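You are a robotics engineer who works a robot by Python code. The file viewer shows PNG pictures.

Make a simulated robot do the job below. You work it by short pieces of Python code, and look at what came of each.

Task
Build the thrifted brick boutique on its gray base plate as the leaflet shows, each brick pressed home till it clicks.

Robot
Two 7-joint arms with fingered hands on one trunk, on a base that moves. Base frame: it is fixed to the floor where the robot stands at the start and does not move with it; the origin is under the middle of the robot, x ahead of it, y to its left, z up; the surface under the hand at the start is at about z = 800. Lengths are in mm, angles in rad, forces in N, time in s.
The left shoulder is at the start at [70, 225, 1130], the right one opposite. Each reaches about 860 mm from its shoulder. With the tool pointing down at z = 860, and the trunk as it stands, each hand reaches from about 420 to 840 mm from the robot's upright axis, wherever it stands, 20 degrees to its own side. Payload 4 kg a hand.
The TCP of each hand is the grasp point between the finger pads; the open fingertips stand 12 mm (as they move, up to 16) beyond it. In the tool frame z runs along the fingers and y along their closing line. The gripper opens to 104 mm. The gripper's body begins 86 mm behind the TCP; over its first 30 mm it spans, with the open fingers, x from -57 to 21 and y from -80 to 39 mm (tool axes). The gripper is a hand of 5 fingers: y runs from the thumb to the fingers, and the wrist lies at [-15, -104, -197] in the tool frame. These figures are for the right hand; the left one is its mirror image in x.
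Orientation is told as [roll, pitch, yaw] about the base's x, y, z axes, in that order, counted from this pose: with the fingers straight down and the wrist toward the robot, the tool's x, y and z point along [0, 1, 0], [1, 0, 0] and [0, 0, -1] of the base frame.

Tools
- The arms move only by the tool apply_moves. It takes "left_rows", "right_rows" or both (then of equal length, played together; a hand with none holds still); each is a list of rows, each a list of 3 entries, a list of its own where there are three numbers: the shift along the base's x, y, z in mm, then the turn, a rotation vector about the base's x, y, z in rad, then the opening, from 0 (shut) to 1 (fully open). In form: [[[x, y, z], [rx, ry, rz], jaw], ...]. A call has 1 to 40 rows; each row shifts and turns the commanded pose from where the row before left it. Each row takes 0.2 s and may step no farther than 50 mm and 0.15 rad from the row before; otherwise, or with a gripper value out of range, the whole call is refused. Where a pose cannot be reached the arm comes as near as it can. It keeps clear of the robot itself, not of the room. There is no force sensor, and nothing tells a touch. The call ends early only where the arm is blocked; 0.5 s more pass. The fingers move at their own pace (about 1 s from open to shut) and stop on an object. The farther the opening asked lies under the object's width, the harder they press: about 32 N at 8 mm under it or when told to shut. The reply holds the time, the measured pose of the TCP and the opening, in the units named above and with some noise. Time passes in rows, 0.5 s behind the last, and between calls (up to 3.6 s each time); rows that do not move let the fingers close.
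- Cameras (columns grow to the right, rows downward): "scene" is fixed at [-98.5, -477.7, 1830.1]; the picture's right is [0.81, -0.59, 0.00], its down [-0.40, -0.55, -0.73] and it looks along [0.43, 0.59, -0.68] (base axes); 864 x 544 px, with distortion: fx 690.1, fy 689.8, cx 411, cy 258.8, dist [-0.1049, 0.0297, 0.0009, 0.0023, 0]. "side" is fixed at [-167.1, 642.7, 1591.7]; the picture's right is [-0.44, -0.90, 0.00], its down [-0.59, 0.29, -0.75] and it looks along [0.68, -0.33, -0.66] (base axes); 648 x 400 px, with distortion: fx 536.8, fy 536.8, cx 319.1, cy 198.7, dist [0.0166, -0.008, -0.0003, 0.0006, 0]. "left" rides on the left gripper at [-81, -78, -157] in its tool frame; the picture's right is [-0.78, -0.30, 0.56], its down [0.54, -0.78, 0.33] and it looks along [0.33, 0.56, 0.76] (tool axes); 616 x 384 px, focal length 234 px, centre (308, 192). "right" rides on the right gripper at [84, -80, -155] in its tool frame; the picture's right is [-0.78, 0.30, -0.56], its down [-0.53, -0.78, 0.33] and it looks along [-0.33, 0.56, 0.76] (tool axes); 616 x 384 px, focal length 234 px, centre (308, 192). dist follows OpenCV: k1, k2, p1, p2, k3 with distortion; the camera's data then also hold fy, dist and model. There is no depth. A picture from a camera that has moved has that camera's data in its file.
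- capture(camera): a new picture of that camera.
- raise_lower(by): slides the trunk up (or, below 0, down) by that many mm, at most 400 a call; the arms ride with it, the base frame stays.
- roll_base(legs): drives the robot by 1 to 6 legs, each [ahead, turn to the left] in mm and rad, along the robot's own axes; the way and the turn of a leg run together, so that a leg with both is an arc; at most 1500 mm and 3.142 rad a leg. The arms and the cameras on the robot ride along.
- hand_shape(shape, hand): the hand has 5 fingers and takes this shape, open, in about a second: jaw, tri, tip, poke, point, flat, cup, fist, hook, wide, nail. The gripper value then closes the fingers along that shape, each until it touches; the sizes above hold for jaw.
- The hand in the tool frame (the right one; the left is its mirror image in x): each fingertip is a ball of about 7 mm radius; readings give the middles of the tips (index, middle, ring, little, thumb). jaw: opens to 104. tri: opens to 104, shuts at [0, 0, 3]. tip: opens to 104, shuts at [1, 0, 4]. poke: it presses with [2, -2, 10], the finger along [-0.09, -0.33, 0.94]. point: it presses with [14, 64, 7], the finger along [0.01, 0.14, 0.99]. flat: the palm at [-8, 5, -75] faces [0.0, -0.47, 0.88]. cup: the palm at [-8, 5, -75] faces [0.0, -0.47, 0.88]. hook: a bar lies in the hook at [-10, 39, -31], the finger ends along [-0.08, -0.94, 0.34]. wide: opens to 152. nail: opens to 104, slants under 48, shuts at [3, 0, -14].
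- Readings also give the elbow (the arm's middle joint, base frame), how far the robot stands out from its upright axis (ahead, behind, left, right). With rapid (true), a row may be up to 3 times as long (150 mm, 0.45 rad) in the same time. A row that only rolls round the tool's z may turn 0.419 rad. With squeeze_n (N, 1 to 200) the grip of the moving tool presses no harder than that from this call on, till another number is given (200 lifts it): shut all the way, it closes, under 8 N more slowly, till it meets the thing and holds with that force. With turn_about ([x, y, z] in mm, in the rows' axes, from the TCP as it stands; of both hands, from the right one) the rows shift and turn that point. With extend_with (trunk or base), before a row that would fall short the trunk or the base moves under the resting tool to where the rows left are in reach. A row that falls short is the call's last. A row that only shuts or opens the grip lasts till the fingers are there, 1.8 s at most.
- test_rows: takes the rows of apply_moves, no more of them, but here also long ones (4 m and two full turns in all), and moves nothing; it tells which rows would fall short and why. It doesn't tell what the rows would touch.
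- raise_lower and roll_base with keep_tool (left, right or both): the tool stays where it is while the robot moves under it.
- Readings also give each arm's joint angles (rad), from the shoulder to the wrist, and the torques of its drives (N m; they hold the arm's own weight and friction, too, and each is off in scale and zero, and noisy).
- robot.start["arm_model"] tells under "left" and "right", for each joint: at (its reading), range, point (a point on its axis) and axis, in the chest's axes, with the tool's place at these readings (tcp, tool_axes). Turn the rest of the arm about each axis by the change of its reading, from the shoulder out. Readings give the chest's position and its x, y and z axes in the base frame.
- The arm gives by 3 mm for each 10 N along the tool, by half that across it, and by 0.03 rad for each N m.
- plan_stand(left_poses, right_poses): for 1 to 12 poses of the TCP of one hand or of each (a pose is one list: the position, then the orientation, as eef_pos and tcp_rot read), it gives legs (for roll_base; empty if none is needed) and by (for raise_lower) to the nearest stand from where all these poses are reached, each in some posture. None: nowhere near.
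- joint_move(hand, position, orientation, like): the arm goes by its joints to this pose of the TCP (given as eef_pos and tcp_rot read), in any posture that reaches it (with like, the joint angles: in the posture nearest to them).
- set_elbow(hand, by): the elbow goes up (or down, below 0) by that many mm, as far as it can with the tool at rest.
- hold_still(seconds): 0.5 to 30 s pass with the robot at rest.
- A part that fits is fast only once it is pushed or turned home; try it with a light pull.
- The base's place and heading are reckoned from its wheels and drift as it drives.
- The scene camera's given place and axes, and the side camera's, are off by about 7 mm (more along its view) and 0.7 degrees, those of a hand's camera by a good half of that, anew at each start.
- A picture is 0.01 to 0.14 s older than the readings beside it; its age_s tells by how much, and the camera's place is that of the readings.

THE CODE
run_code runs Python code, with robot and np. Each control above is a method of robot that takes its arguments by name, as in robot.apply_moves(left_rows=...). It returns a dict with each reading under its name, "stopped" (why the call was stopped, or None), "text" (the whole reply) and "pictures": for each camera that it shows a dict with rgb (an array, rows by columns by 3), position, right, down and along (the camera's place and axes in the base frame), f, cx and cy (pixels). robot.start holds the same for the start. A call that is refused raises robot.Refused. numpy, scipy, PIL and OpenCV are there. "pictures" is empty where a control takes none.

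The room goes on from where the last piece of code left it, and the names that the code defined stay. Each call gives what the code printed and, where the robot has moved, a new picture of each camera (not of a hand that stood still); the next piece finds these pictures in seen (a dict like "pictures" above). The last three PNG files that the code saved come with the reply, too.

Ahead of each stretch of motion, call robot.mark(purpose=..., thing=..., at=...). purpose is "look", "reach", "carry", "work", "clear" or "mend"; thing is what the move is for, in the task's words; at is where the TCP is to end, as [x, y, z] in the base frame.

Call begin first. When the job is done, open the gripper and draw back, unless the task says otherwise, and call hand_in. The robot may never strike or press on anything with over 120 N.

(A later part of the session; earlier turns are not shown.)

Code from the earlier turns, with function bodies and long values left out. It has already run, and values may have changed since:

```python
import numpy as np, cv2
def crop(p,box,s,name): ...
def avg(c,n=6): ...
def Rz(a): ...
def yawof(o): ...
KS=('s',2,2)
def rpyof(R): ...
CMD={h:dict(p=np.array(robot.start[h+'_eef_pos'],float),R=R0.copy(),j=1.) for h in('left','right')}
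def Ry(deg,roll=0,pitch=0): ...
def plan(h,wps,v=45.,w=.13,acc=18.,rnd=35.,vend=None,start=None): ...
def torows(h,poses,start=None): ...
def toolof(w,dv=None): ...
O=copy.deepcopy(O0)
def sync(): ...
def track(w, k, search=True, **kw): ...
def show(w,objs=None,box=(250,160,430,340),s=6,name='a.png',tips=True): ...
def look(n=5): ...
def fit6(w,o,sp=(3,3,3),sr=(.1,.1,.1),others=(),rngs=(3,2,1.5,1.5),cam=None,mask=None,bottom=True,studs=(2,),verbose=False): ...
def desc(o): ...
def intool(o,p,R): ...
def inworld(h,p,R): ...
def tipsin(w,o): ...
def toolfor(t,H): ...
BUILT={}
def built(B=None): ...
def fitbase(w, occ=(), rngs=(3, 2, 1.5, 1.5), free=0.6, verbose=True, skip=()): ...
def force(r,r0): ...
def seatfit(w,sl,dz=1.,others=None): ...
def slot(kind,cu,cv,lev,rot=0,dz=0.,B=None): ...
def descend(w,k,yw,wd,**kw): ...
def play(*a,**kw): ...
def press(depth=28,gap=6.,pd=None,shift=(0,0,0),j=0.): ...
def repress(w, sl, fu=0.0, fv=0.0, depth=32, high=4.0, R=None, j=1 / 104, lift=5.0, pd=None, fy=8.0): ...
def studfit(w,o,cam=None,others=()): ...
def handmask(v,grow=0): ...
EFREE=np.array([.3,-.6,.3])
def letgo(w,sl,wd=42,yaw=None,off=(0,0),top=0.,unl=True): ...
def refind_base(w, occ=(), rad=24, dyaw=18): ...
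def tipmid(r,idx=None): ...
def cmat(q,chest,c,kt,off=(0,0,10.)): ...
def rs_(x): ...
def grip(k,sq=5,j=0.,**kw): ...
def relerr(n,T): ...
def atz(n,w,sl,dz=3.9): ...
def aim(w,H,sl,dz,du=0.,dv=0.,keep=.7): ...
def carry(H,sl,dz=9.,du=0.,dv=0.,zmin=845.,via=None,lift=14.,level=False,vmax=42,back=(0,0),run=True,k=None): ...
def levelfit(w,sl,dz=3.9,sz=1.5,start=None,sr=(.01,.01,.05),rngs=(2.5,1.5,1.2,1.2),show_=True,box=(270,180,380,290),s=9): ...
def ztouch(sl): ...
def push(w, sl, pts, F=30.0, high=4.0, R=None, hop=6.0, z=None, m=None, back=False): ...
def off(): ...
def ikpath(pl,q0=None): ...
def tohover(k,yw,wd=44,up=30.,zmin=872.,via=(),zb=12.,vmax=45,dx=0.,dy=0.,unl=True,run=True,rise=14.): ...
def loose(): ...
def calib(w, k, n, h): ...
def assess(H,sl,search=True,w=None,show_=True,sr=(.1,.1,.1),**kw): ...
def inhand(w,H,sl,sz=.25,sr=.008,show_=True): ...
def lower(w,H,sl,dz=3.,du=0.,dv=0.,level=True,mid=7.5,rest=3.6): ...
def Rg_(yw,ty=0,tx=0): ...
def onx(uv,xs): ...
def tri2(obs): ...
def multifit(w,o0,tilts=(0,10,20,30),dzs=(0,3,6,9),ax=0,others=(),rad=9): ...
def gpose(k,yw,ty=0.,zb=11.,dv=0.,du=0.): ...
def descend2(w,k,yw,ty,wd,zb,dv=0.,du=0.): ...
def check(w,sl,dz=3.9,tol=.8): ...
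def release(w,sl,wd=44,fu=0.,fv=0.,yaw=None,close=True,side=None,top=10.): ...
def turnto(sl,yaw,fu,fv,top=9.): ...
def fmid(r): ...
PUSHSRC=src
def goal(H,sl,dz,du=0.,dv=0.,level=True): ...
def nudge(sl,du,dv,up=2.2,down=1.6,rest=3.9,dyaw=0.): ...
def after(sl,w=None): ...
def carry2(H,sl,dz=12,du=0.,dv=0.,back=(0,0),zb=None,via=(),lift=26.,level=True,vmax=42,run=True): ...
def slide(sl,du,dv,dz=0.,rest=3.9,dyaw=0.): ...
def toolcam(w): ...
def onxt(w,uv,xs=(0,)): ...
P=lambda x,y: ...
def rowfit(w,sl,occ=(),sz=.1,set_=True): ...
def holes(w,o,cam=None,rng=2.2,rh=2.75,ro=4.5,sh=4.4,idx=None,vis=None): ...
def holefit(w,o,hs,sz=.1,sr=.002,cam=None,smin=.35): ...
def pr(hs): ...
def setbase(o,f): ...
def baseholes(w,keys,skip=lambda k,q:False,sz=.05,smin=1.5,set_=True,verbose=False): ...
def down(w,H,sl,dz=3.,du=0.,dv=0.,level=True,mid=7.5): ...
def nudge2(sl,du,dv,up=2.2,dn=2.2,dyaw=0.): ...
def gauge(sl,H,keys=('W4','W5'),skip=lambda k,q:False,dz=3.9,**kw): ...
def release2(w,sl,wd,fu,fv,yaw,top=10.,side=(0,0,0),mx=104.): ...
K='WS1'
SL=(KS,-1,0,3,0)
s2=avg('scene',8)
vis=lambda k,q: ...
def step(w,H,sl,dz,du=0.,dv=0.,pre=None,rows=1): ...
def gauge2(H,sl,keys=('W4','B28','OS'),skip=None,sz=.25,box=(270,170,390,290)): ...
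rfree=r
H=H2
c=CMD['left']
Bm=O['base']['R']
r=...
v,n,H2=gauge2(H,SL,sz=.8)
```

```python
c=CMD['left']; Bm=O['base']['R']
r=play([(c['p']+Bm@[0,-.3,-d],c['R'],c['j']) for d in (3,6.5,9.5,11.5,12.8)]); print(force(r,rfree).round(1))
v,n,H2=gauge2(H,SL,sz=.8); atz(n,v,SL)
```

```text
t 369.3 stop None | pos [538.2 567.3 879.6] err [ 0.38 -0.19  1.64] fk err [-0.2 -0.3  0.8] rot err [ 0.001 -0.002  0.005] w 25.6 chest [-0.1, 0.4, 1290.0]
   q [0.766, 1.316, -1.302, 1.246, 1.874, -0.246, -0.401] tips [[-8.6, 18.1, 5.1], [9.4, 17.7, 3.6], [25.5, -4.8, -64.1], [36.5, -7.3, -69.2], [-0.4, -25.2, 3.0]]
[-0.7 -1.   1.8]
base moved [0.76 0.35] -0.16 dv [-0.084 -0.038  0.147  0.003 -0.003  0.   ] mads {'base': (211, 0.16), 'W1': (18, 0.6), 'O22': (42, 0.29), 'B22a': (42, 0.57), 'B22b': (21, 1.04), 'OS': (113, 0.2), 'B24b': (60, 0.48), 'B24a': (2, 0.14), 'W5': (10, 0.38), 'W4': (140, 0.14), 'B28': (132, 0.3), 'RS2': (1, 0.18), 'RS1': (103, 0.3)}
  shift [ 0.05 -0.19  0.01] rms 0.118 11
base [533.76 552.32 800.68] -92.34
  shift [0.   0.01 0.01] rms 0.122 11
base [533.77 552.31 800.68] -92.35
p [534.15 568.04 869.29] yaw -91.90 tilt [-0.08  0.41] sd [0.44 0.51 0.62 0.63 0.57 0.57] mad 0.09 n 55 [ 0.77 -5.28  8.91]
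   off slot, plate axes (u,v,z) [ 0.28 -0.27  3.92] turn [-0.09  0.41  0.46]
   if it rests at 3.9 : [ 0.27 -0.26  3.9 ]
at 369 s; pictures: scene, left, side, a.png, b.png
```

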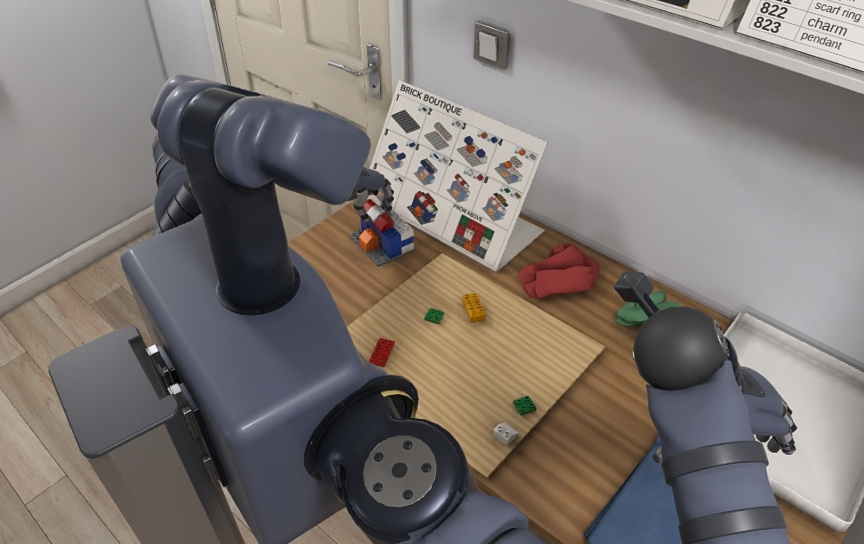

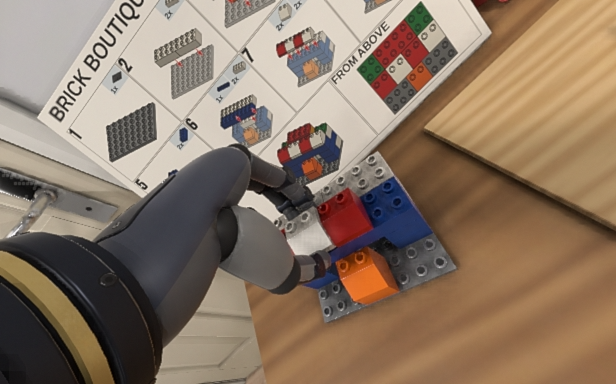

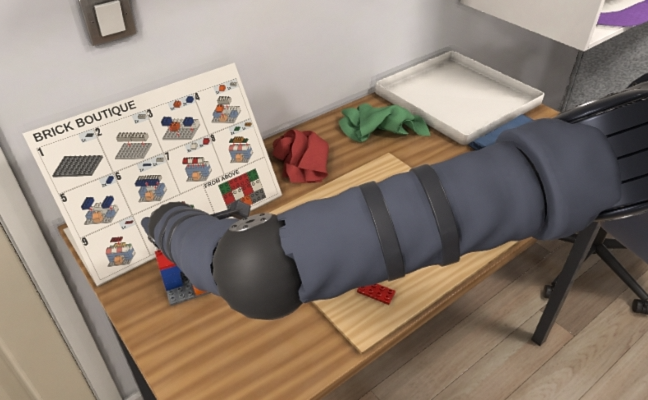

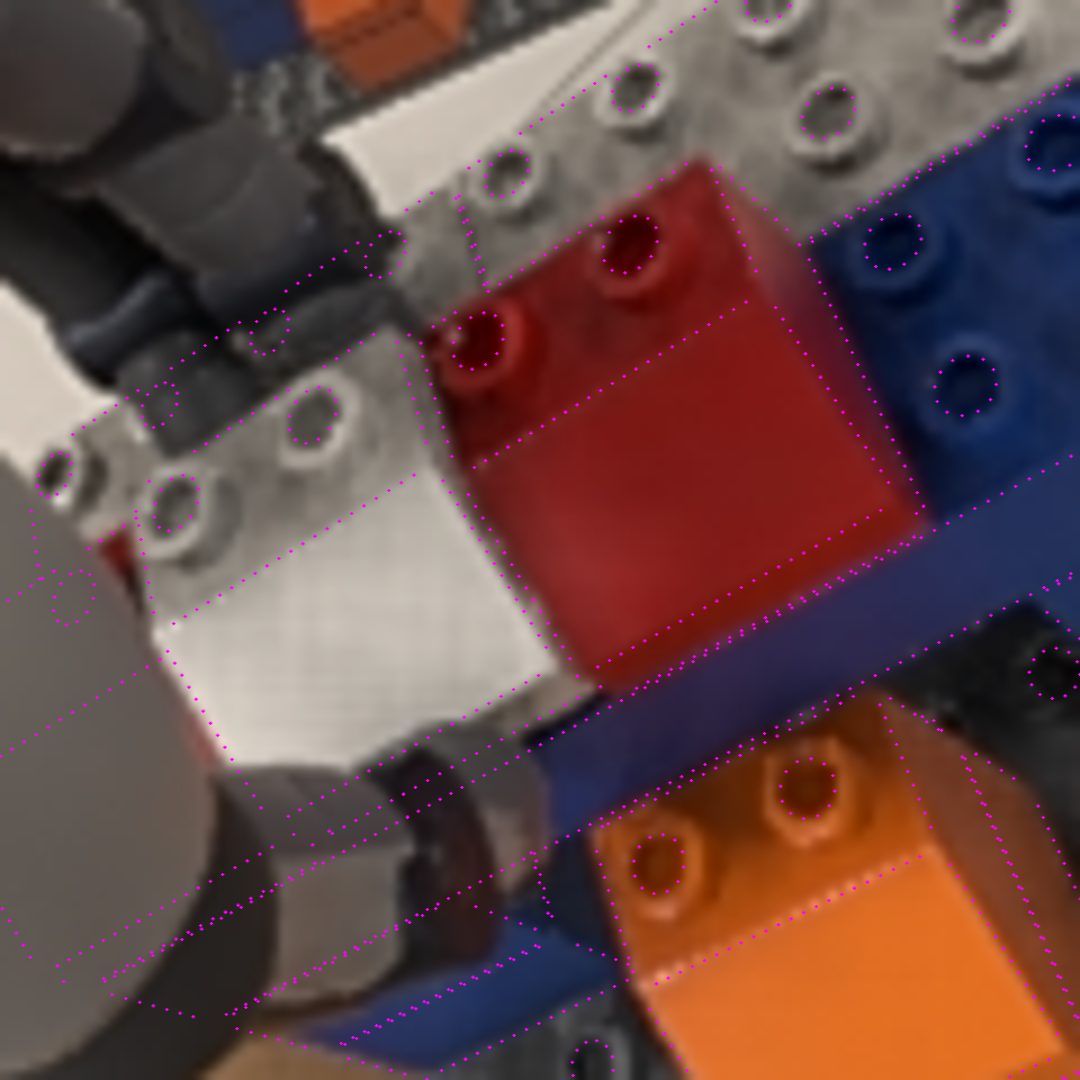

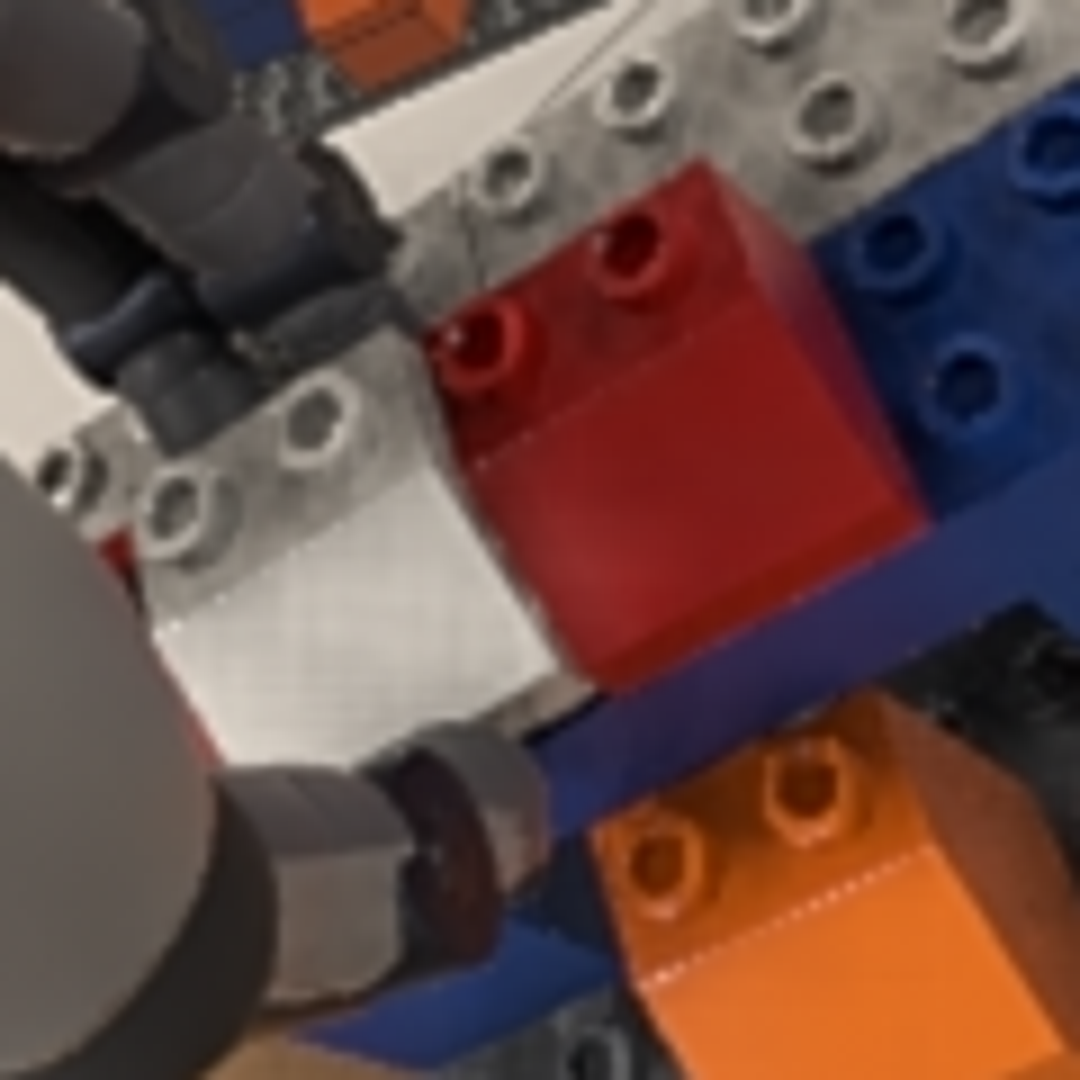

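```python
r=release2(v,SL,42,0,5.5,yawof(O['base'])+90); rfree=r
v=look(8); fitbase(v,[slot(*SL,dz=3.9)],free=1.5); baseholes(v,['W4','B28','OS'],skip=vis,smin=1.8)
n=levelfit(v,SL,3.9,sz=.3,box=(260,170,400,310),s=7)
```

```text
7 every row is in reach
left fingertips at the last pose, as n
t 372.0 stop None | pos [535.9 569.8 909.2] err [-1.11  0.82  0.41] fk err [-0.82  0.38  0.39] rot err [-0.003 -0.001  0.005] w 8.3 chest [-0.0, 0.5, 1290.0]
   q [0.904, 1.319, -1.307, 1.234, 1.719, -0.522, -0.258] tips [[-9.6, 10.5, 3.8], [9.3, 11.1, 4.2], [25.1, -7.7, -55.2], [35.6, -7.6, -62.2], [-0.5, -13.1, 3.0]]
base moved [-1.03 -0.12] 0.13 dv [ 0.114  0.013 -0.368  0.001 -0.002  0.   ] mads {'base': (200, 0.16), 'W1': (13, 0.38), 'O22': (31, 1.16), 'B22a': (31, 0.23), 'B22b': (17, 0.4), 'OS': (97, 0.16), 'B24b': (48, 0.38), 'B24a': (16, 0.57), 'W5': (41, 0.25), 'W4': (156, 0.19), 'B28': (149, 0.32), 'RS2': (12, 0.21), 'RS1': (105, 0.37)}
  shift [ 0.01 -0.2   0.  ] rms 0.168 11
base [532.54 552.19 800.68] -92.18
  shift [-0.01 -0.03  0.  ] rms 0.153 11
base [532.51 552.2  800.68] -92.18
level fit p [533.05 568.01 869.27] yaw -92.04 tilt [-0.3   0.07] sd [0.24 0.16 0.29 0.48 0.54 0.44] mad 0.12 n 94
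   off slot, plate axes (u,v,z) [ 0.19 -0.06  3.89] turn [-0.3   0.07  0.14]
   if it rests at 3.9 : [ 0.19 -0.06  3.9 ]
at 372 s; pictures: scene, left, side, a.png
```

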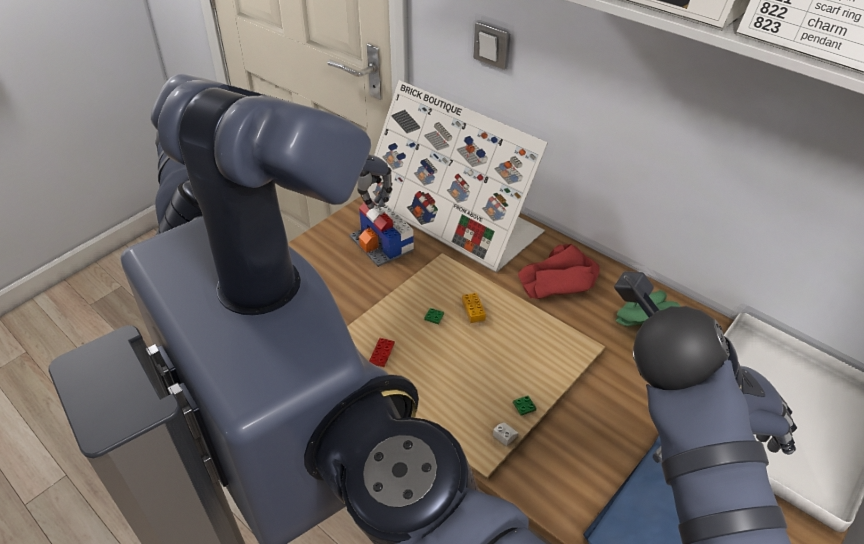

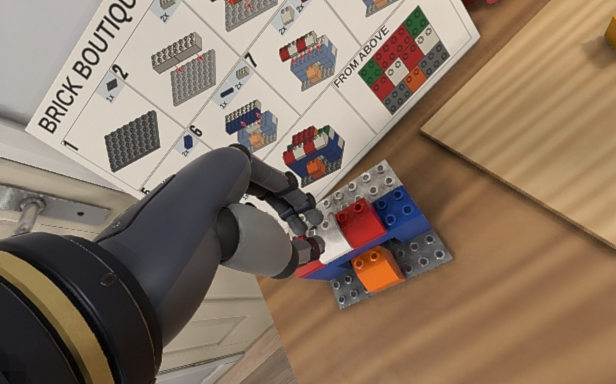

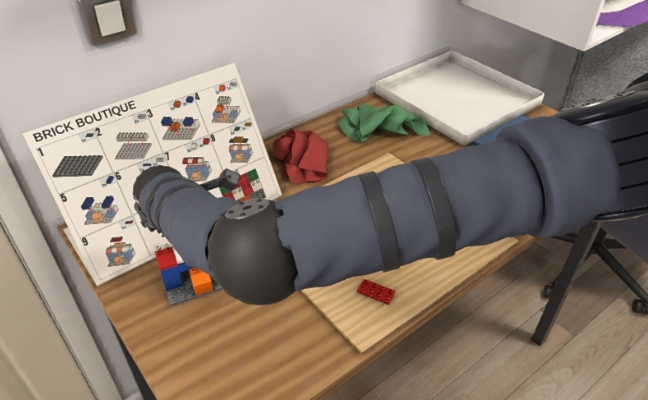

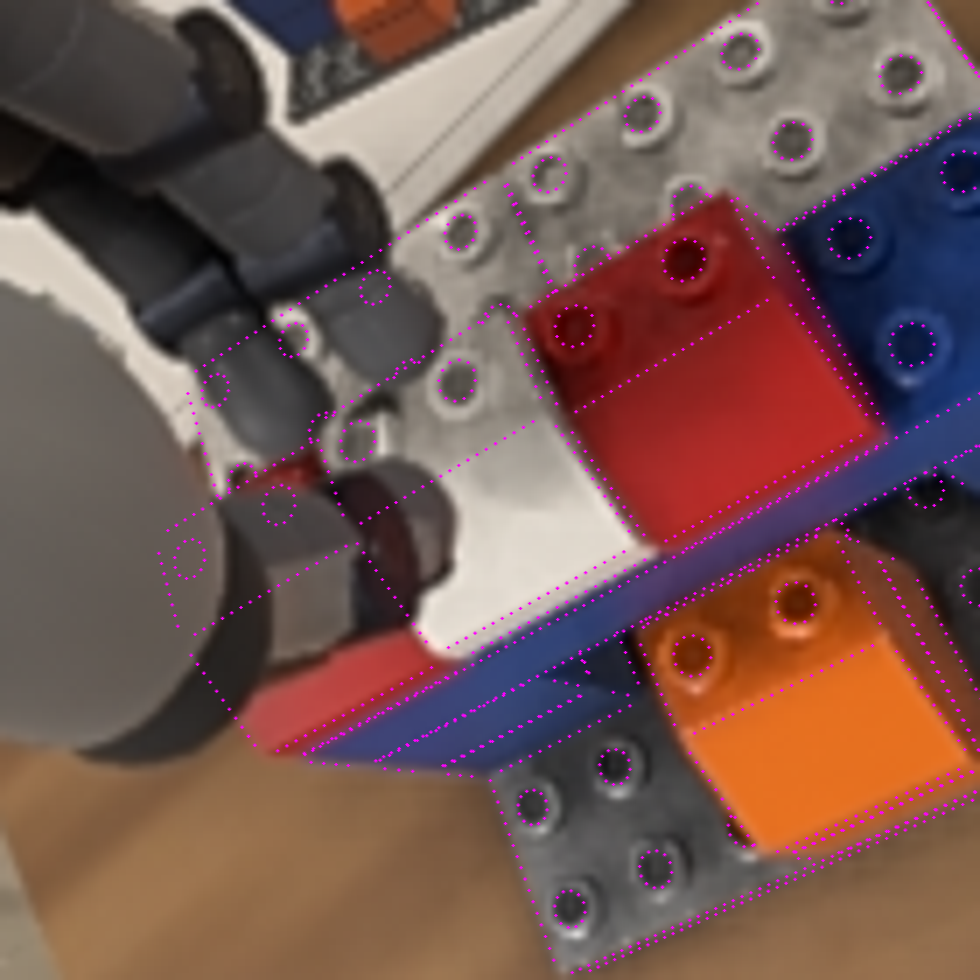

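```python
v=look(4); print(v['read']['left_fingertips']); assert v['read']['left_gripper_width']<2
fitbase(v,[slot(*SL,dz=3.9)],free=1.5); rfree=v['read']
push(v,SL,[(0,5.5)],F=35,m=fmid(rfree)*[1,.7,0])
v=look(8); refind_base(v,rad=3,dyaw=1.5); fitbase(v,[slot(*SL)],free=1.5); fitbase(v,[slot(*SL)],free=1.5)
n=levelfit(v,SL,0.,sr=(.05,.05,.05),sz=3,show_=False); seatfit(v,SL); print(tipsin(v,slot(*SL)))
crop(v,(270,185,390,295),8,'b.png')
s2=avg('scene',8); crop(s2,(340,185,430,270),10,'c.png')
```

```text
[[-9.6, 10.5, 3.8], [9.3, 11.1, 4.2], [25.1, -7.7, -55.2], [35.6, -7.6, -62.2], [-0.5, -13.1, 3.0]]
Traceback (most recent call last):
  File "code216", line 1, in <module>
    v=look(4); print(v['read']['left_fingertips']); assert v['read']['left_gripper_width']<2
                                                           ^^^^^^^^^^^^^^^^^^^^^^^^^^^^^^^^^
AssertionError
at 372 s; pictures: none, as the robot has not moved
```

```python
rr=robot.capture(camera='left'); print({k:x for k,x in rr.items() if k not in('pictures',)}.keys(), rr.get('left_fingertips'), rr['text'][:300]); crop(rr['pictures']['left'],(260,170,400,310),7,'a.png'); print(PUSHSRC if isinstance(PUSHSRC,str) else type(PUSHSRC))
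```

```text
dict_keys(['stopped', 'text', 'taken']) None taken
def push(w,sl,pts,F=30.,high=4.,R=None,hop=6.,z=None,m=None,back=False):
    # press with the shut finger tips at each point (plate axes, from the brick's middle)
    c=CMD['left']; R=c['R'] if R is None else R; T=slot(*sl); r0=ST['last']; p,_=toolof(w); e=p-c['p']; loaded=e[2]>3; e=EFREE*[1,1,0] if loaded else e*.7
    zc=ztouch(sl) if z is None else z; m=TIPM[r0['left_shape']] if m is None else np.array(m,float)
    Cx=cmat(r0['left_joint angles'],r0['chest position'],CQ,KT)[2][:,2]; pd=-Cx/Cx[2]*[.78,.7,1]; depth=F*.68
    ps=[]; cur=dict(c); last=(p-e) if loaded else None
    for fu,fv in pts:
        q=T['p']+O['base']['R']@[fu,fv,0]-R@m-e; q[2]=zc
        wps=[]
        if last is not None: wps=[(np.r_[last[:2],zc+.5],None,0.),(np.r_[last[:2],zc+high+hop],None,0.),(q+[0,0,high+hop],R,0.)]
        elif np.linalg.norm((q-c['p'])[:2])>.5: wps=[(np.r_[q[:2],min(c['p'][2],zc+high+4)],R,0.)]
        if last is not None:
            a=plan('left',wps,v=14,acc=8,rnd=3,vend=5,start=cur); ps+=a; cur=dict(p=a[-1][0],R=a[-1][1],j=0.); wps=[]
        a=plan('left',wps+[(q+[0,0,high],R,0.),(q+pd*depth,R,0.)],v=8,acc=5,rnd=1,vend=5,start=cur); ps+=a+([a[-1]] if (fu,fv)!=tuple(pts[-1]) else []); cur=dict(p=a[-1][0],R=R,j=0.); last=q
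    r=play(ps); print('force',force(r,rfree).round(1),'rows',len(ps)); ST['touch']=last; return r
at 372 s; pictures: a.png
```

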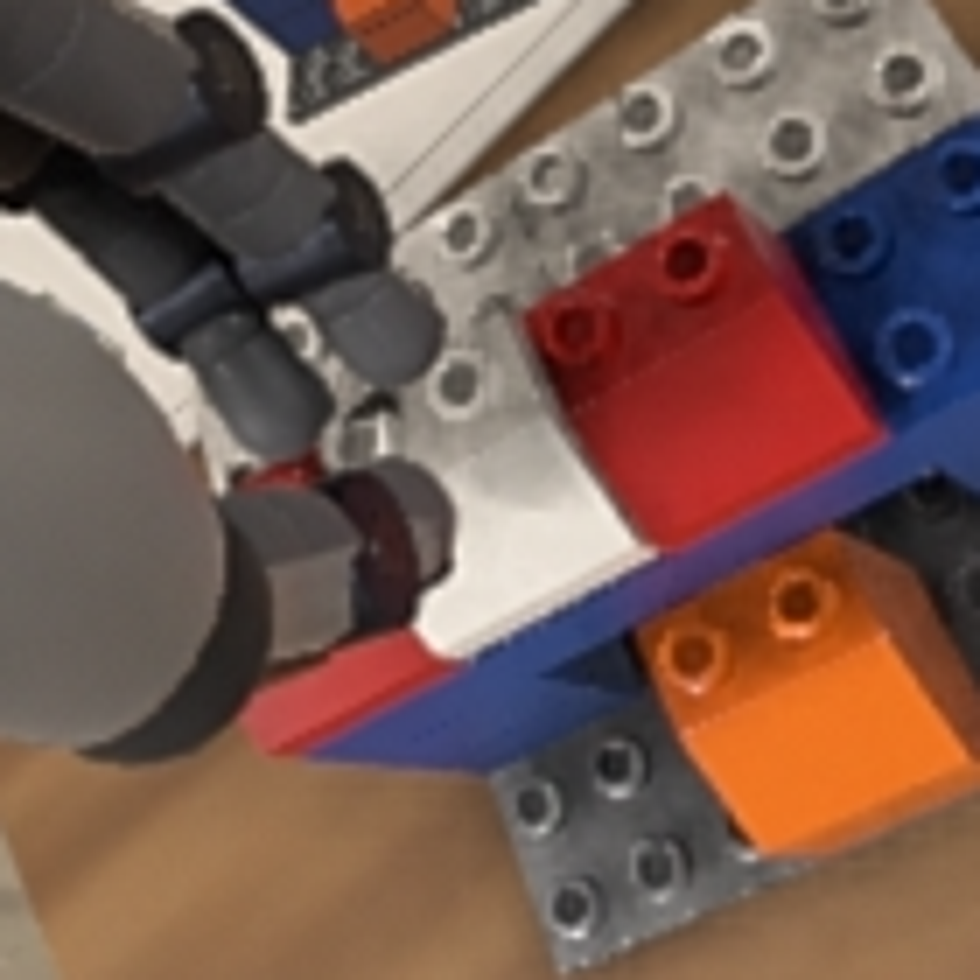

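```python
c=CMD['left']; r=play([(c['p'],c['R'],0.)]); rfree=r
assert r['left_gripper_width']<2
v=look(6); fitbase(v,[slot(*SL,dz=3.9)],free=1.5)
push(v,SL,[(0,5.5)],F=35,m=np.array([0,2.3,0]))
v=look(8); refind_base(v,rad=3,dyaw=1.5); fitbase(v,[slot(*SL)],free=1.5); fitbase(v,[slot(*SL)],free=1.5)
n=levelfit(v,SL,0.,sr=(.05,.05,.05),sz=3,show_=False); seatfit(v,SL); print(tipsin(v,slot(*SL)))
crop(v,(270,185,390,295),8,'b.png')
s2=avg('scene',8); crop(s2,(340,185,430,270),10,'c.png')
```

```text
t 372.8 stop None | pos [538.2 568.1 908.4] err [ 1.19 -0.88 -0.39] fk err [0.27 0.12 1.07] rot err [-0.003 -0.001  0.005] w 0.2 chest [0.1, 0.6, 1290.0]
   q [0.906, 1.318, -1.307, 1.234, 1.717, -0.522, -0.257] tips [[-8.1, 3.9, 4.3], [8.1, 4.2, 3.1], [26.3, -6.7, -57.6], [37.0, -7.9, -63.8], [-0.2, -3.5, 2.9]]
base moved [ 0.69 -0.26] -0.12 dv [-0.077  0.028 -0.382  0.002 -0.001 -0.   ] mads {'base': (200, 0.19), 'W1': (15, 0.32), 'O22': (31, 1.08), 'B22a': (32, 0.38), 'B22b': (17, 0.32), 'OS': (97, 0.13), 'B24b': (50, 0.44), 'B24a': (17, 0.53), 'W5': (35, 0.26), 'W4': (159, 0.14), 'B28': (151, 0.36), 'RS2': (15, 0.09), 'RS1': (106, 0.35)}
t 374.3 stop None | pos [536.5 567.3 896.5] err [ 6.14 -2.61 21.51] fk err [ 5.52 -4.4  19.38] rot err [-0.007 -0.035  0.012] w 0.2 chest [-3.7, -5.2, 1290.1]
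   q [0.85, 1.297, -1.286, 1.199, 1.777, -0.456, -0.318] tips [[-9.0, 0.8, 2.8], [9.3, 3.3, 3.2], [24.7, -4.2, -65.5], [37.4, -5.6, -72.1], [0.8, -5.4, 1.9]]
force [ 3.7 -1.  33.9] rows 6
base -> [531.703 550.449 800.676] -92.29670099546124
base moved [0.3  0.62] 0.03 dv [-0.033 -0.069  1.178  0.004 -0.001 -0.   ] mads {'base': (207, 0.17), 'W1': (16, 0.21), 'O22': (35, 1.25), 'B22a': (35, 0.45), 'B22b': (18, 0.43), 'OS': (103, 0.16), 'B24b': (54, 0.44), 'B24a': (18, 0.59), 'W5': (31, 0.33), 'W4': (161, 0.17), 'B28': (158, 0.31), 'RS2': (17, 0.17), 'RS1': (112, 0.31)}
base moved [0.05 0.08] 0.0 dv [-0.005 -0.009  1.219  0.004 -0.001 -0.   ] mads {'base': (207, 0.17), 'W1': (16, 0.21), 'O22': (35, 1.24), 'B22a': (35, 0.48), 'B22b': (18, 0.43), 'OS': (103, 0.16), 'B24b': (53, 0.47), 'B24a': (18, 0.59), 'W5': (31, 0.32), 'W4': (161, 0.17), 'B28': (158, 0.31), 'RS2': (17, 0.17), 'RS1': (112, 0.3)}
level fit p [532.07 566.83 865.59] yaw -92.33 tilt [-1.77 -0.4 ] sd [0.75 0.45 1.32 1.03 0.95 0.64] mad 0.06 n 75
   off slot, plate axes (u,v,z) [ 0.34 -0.6   0.21] turn [-1.77 -0.39 -0.08]
   if it rests at 0.0 : [ 0.24 -0.49  0.  ]
   seat dz -0.81 tilt [-1.1 -0.6] mad 0.11 | level: dz -0.24 mad 0.09 n 76
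[[9.3, 5.3, 29.7], [-9.0, 7.6, 29.3], [-0.4, -1.0, 30.4]]
at 374 s; pictures: scene, right, left, side, b.png, c.png
```

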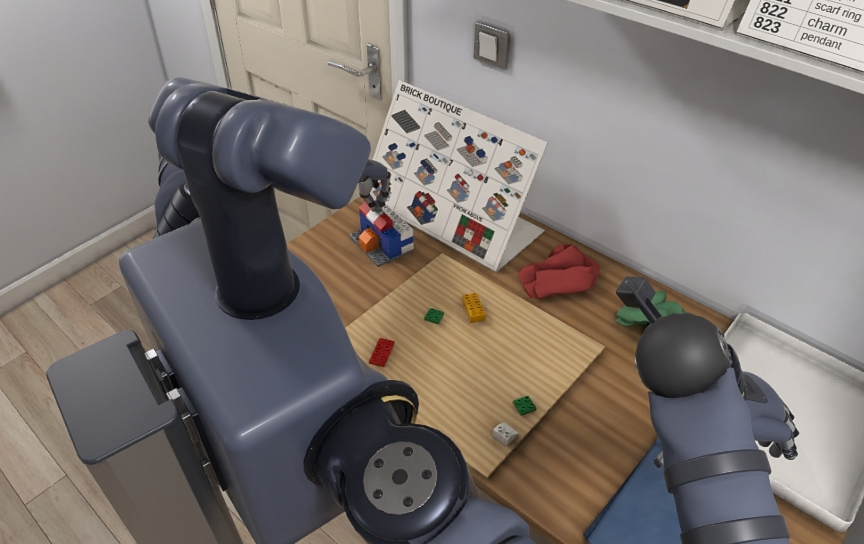

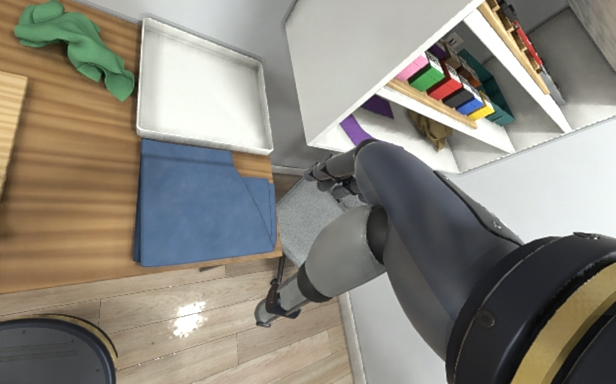

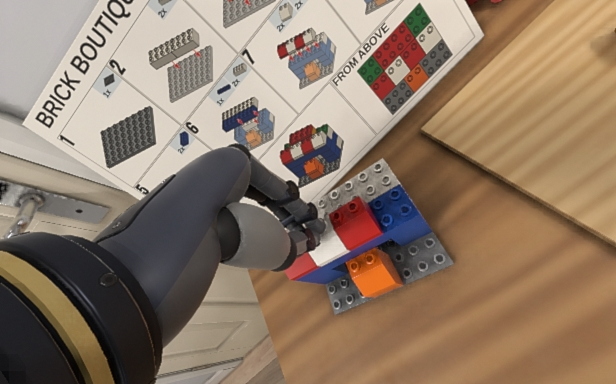

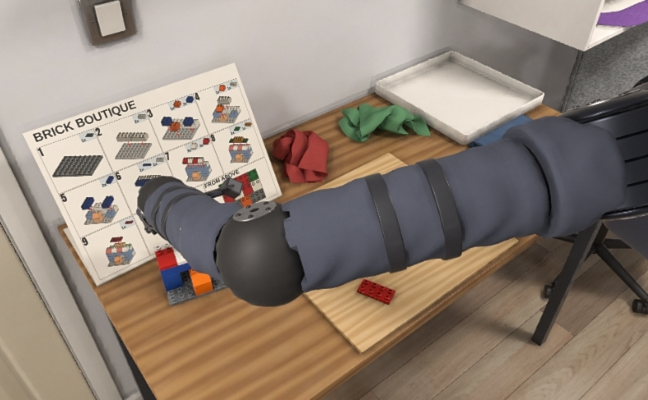

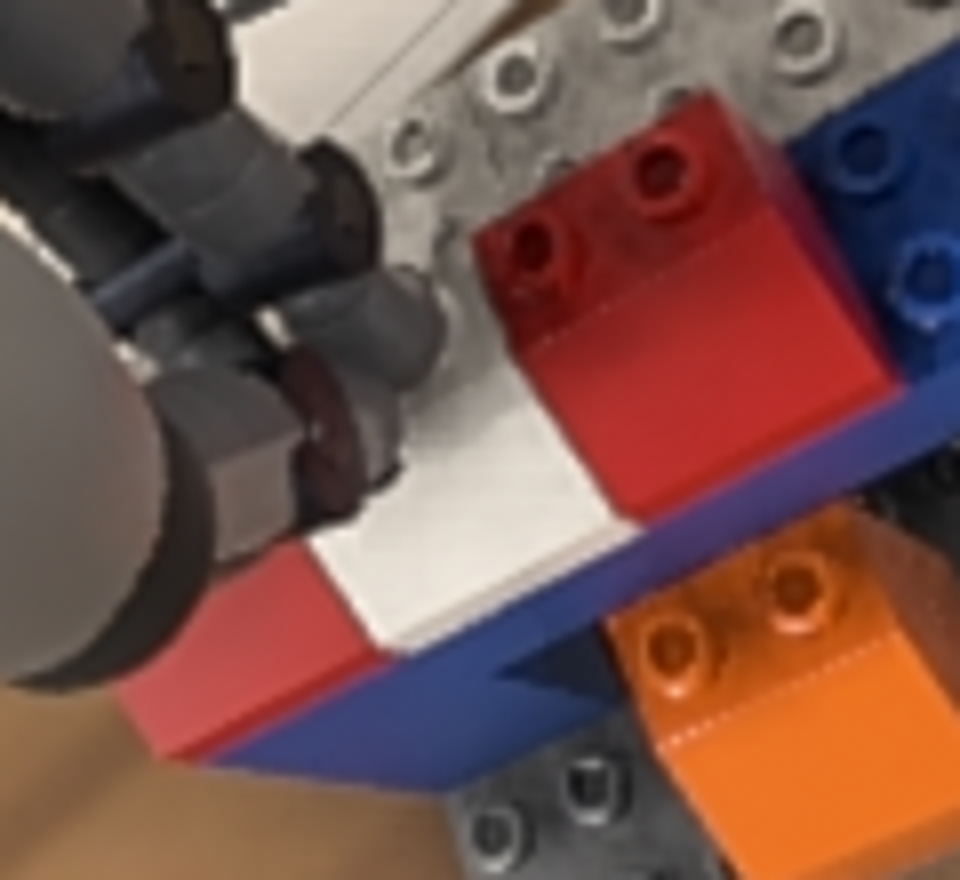

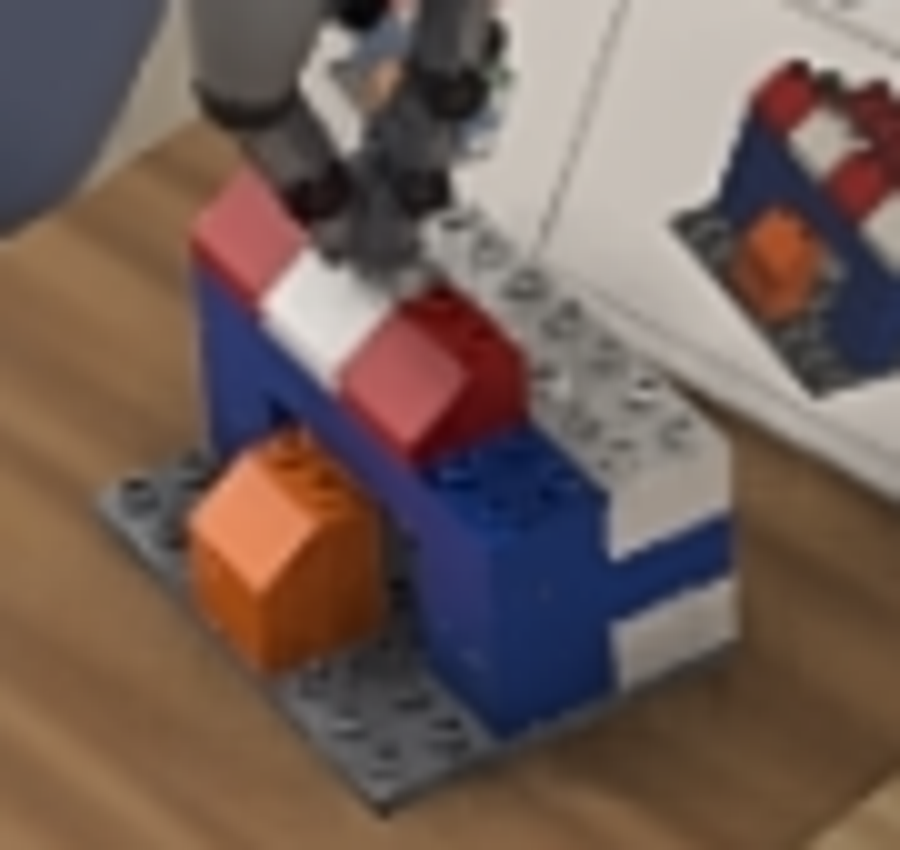

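```python
BUILT[K]=SL; O[K]['on']='plate'; O['base']=dict(O['base'],p=np.array([533.2,551.9,O['base']['p'][2]]))
K='WS2'; YW=yawof(O[K])-180
r=tohover(K,YW,wd=44,zb=9.3,up=30,zmin=914,dx=-1.8,via=[(np.array([490,400,908.]),Ry(-25),None)])
v=look(); track(v,K); print(desc(O[K])); show(v,loose(),box=(240,160,420,330)); print(tipsin(v,O[K]))
```

```text
rows 21 clear {} (True, np.float64(0.53), array([ 0.93,  0.55, -1.53,  1.77,  1.1 , -0.76, -0.22]))
every row is in reach
t 378.8 stop None | pos [412.7 -10.4 853.1] err [ 0.59  0.56 -0.25] fk err [-0.34  0.17 -1.09] rot err [ 0.005 -0.001  0.004] w 44.4 chest [-0.1, -0.5, 1288.8]
   q [0.939, 0.546, -1.545, 1.772, 1.096, -0.759, -0.197] tips [[-9.3, 28.9, 4.1], [8.3, 28.6, 3.5], [24.8, -7.2, -55.6], [36.6, -8.8, -61.4], [-0.1, -29.6, 2.4]]
n 122 mad 0.149
WS2 moved [0.12 0.48] 0.16 now [414.31 -10.8  810.35] 98.96 dv [ 0.494 -0.568  0.386 -0.    -0.001 -0.001]
  mads {'G2': 0.12, 'WS2': 0.16}
p [414.31 -10.8  810.35] yaw 98.96 tilt [0. 0.]
[[-28.9, 11.6, 37.9], [-28.5, -6.0, 38.5], [29.7, 2.5, 39.9]]
at 379 s; pictures: scene, right, left, side, a.png
```

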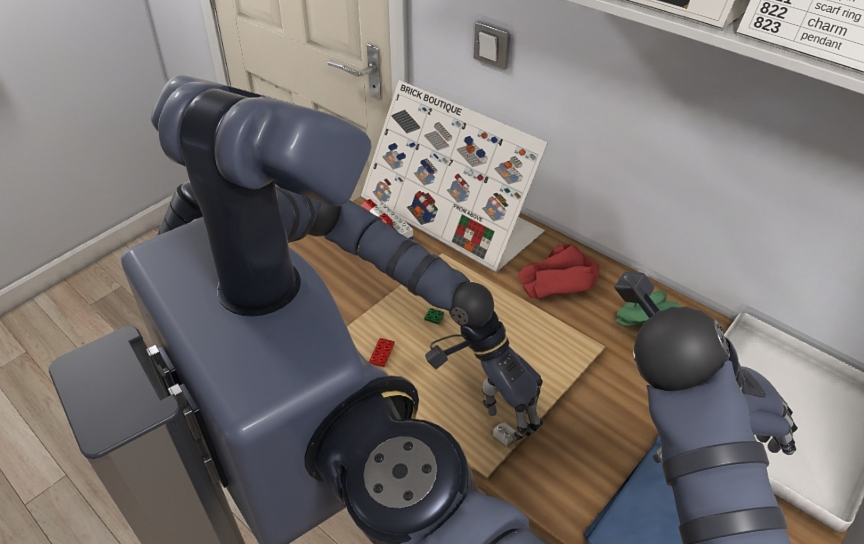

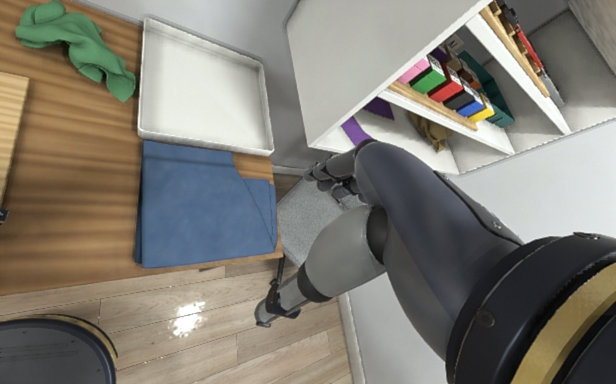

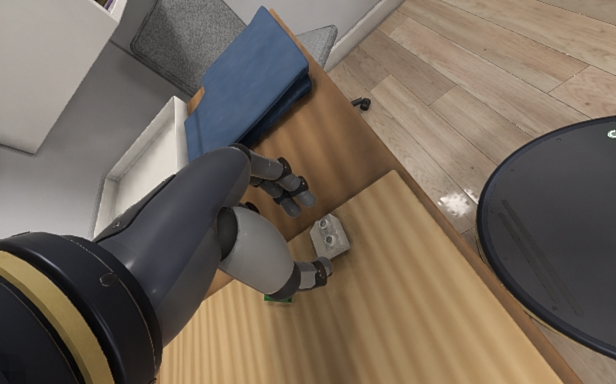

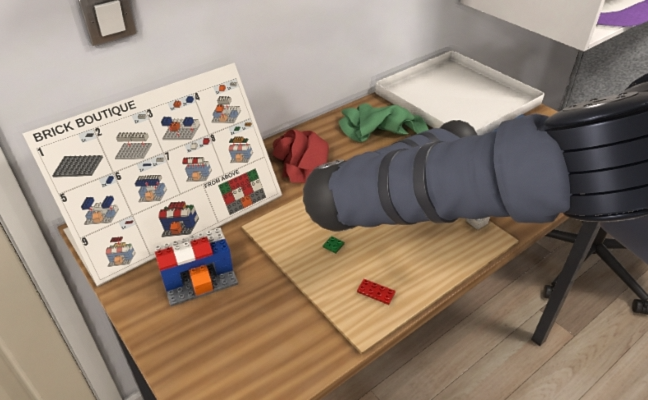

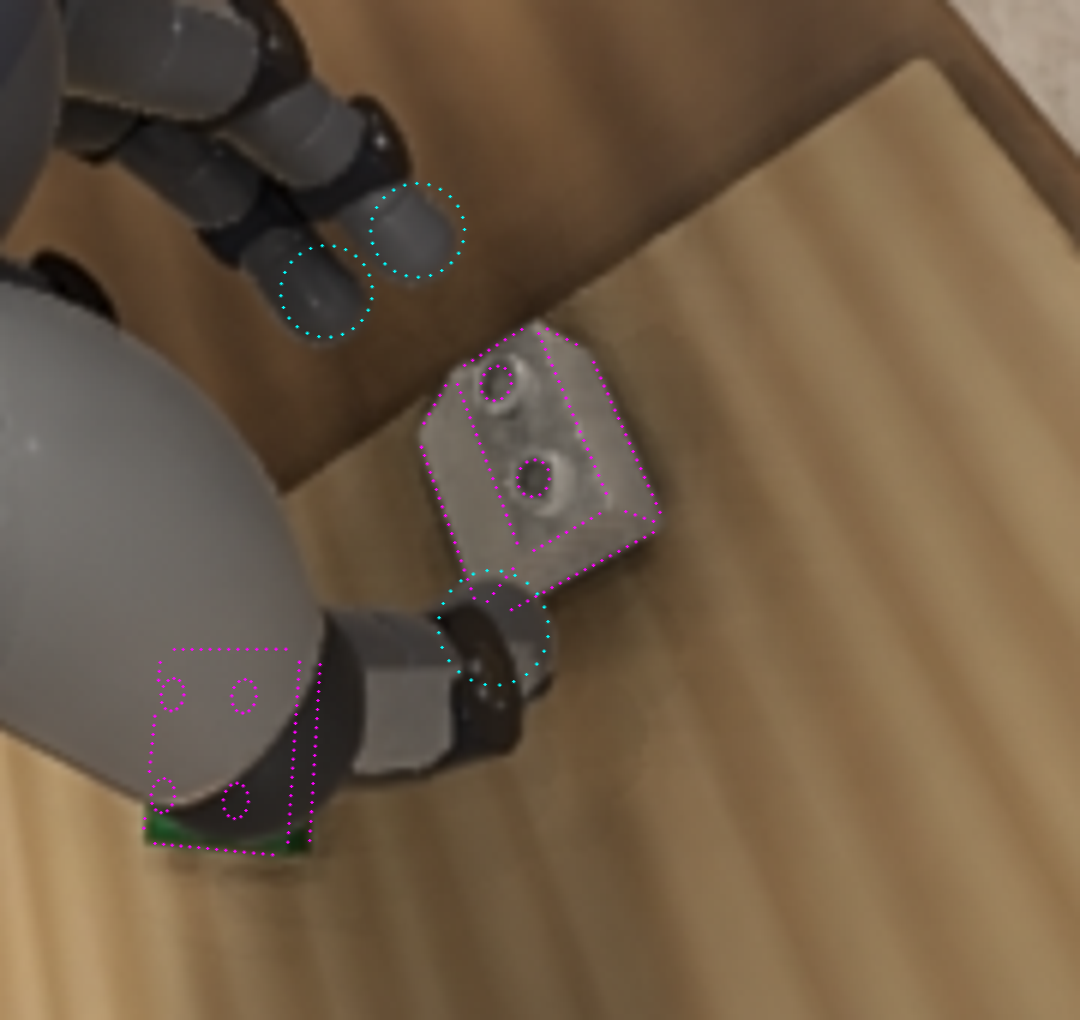

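```python
YW=yawof(O[K])-180
r=descend(v,K,YW,44,zb=9.8,dx=-1.8,dy=.8)
v=look(); track(v,K); tp=tipsin(v,O[K]); print(tp)
assert 7.6<tp[1][2]<11.5 and tp[0][1]<13
v,n,H=grip(K); HT=calib(v,K,n,H); print(tipsin(v,O[K]))
# set-down pose: lip along the left edge of the board, 1 mm over it
nb=np.array([-0.207,0.978,0]); Ee=np.array([445,303.773+0.212*445,810.35])
Tset=dict(kind=KS,p=Ee-nb*(15.76-1),R=Rz(np.radians(11.96+180)))
print(Tset['p'],Tset['R'][:,1]); g,Rg=toolfor(Tset,HT); Rg=Ry(np.degrees(rpyof(Rg))[2]); g=Tset['p']-Rg@HT['p']-EFREE; print(g,np.degrees(rpyof(Rg)))
c=CMD['left']
pl=plan('left',[(c['p']+[0,0,18],None,None),(c['p']+[2,30,32],Ry(YW+8),None),(g+[-3,-45,30],Rg,None),(g+[0,0,14],None,None),(g+[0,0,4],None,None)],v=42,acc=10,rnd=14,vend=4)
t=robot.test_rows(left_rows=torows('left',pl))['text']; print(len(pl),t[:60],ikpath(pl))
```

```text
clear {}
t 379.9 stop None | pos [411.9 -12.9 825.2] err [-0.83 -1.13  0.54] fk err [ 0.01 -0.92 -0.01] rot err [0.003 0.002 0.003] w 44.5 chest [-0.1, -0.3, 1288.8]
   q [0.899, 0.52, -1.56, 1.7, 1.084, -0.709, -0.237] tips [[-9.3, 28.9, 4.1], [8.3, 28.6, 3.5], [24.8, -7.2, -55.6], [36.6, -8.8, -61.4], [-0.1, -29.6, 2.4]]
n 151 mad 0.166
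WS2 moved [ 0.13 -0.13] 0.15 now [414.44 -10.93 810.35] 99.12 dv [ 0.245 -0.143 -0.458  0.    -0.    -0.   ]
  mads {'G2': 0.16, 'WS2': 0.17}
[[-30.9, 12.1, 10.2], [-30.6, -5.5, 10.8], [27.6, 2.9, 12.1]]
t 381.2 stop None | pos [412.  -12.6 825.5] err [-0.73 -0.83  0.84] fk err [-0.31 -1.29  0.6 ] rot err [ 0.003 -0.001  0.003] w 29.2 chest [-0.1, -0.2, 1288.7]
   q [0.899, 0.52, -1.559, 1.702, 1.084, -0.71, -0.237] tips [[-8.9, 20.1, 3.5], [8.7, 19.9, 3.6], [25.0, -6.7, -57.1], [35.5, -8.1, -62.3], [0.5, -23.9, 3.2]]
held p [413.42  -9.11 811.1 ] yaw 100.09 tilt [0.98 0.28] sd [0.43 0.36 0.68 0.37 0.6  0.45] mad 0.10 n 107
   in tool [ 2.07 -3.82 14.05] tips in brick [[-23.8, 11.5, 10.1], [-23.9, -6.1, 10.3], [20.0, 1.4, 11.0]]
n 129 mad 0.218
WS2 moved [ 0.53 -0.08] -0.24 now [413.94  -9.19 810.35] 99.85 dv [ 0.065  0.081 -0.243  0.    -0.    -0.   ]
  mads {'G2': 0.22, 'WS2': 0.22}
in tool [ 2.73 -3.41 15.02] bias [0.7  0.47 1.06]
[[-23.4, 11.9, 11.4], [-23.4, -5.7, 11.3], [20.5, 2.0, 11.9]]
[448.055 383.678 810.35 ] [ 0.207 -0.978  0.   ]
[451.631 382.272 825.066] [ 0.     0.    11.284]
19 every row is in reach
left fingertips at the last pose, as n (True, np.float64(0.45), array([ 0.38,  1.24, -1.05,  1.88,  0.31, -0.78,  1.31]))
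at 381 s; pictures: scene, left, side, a.png
```

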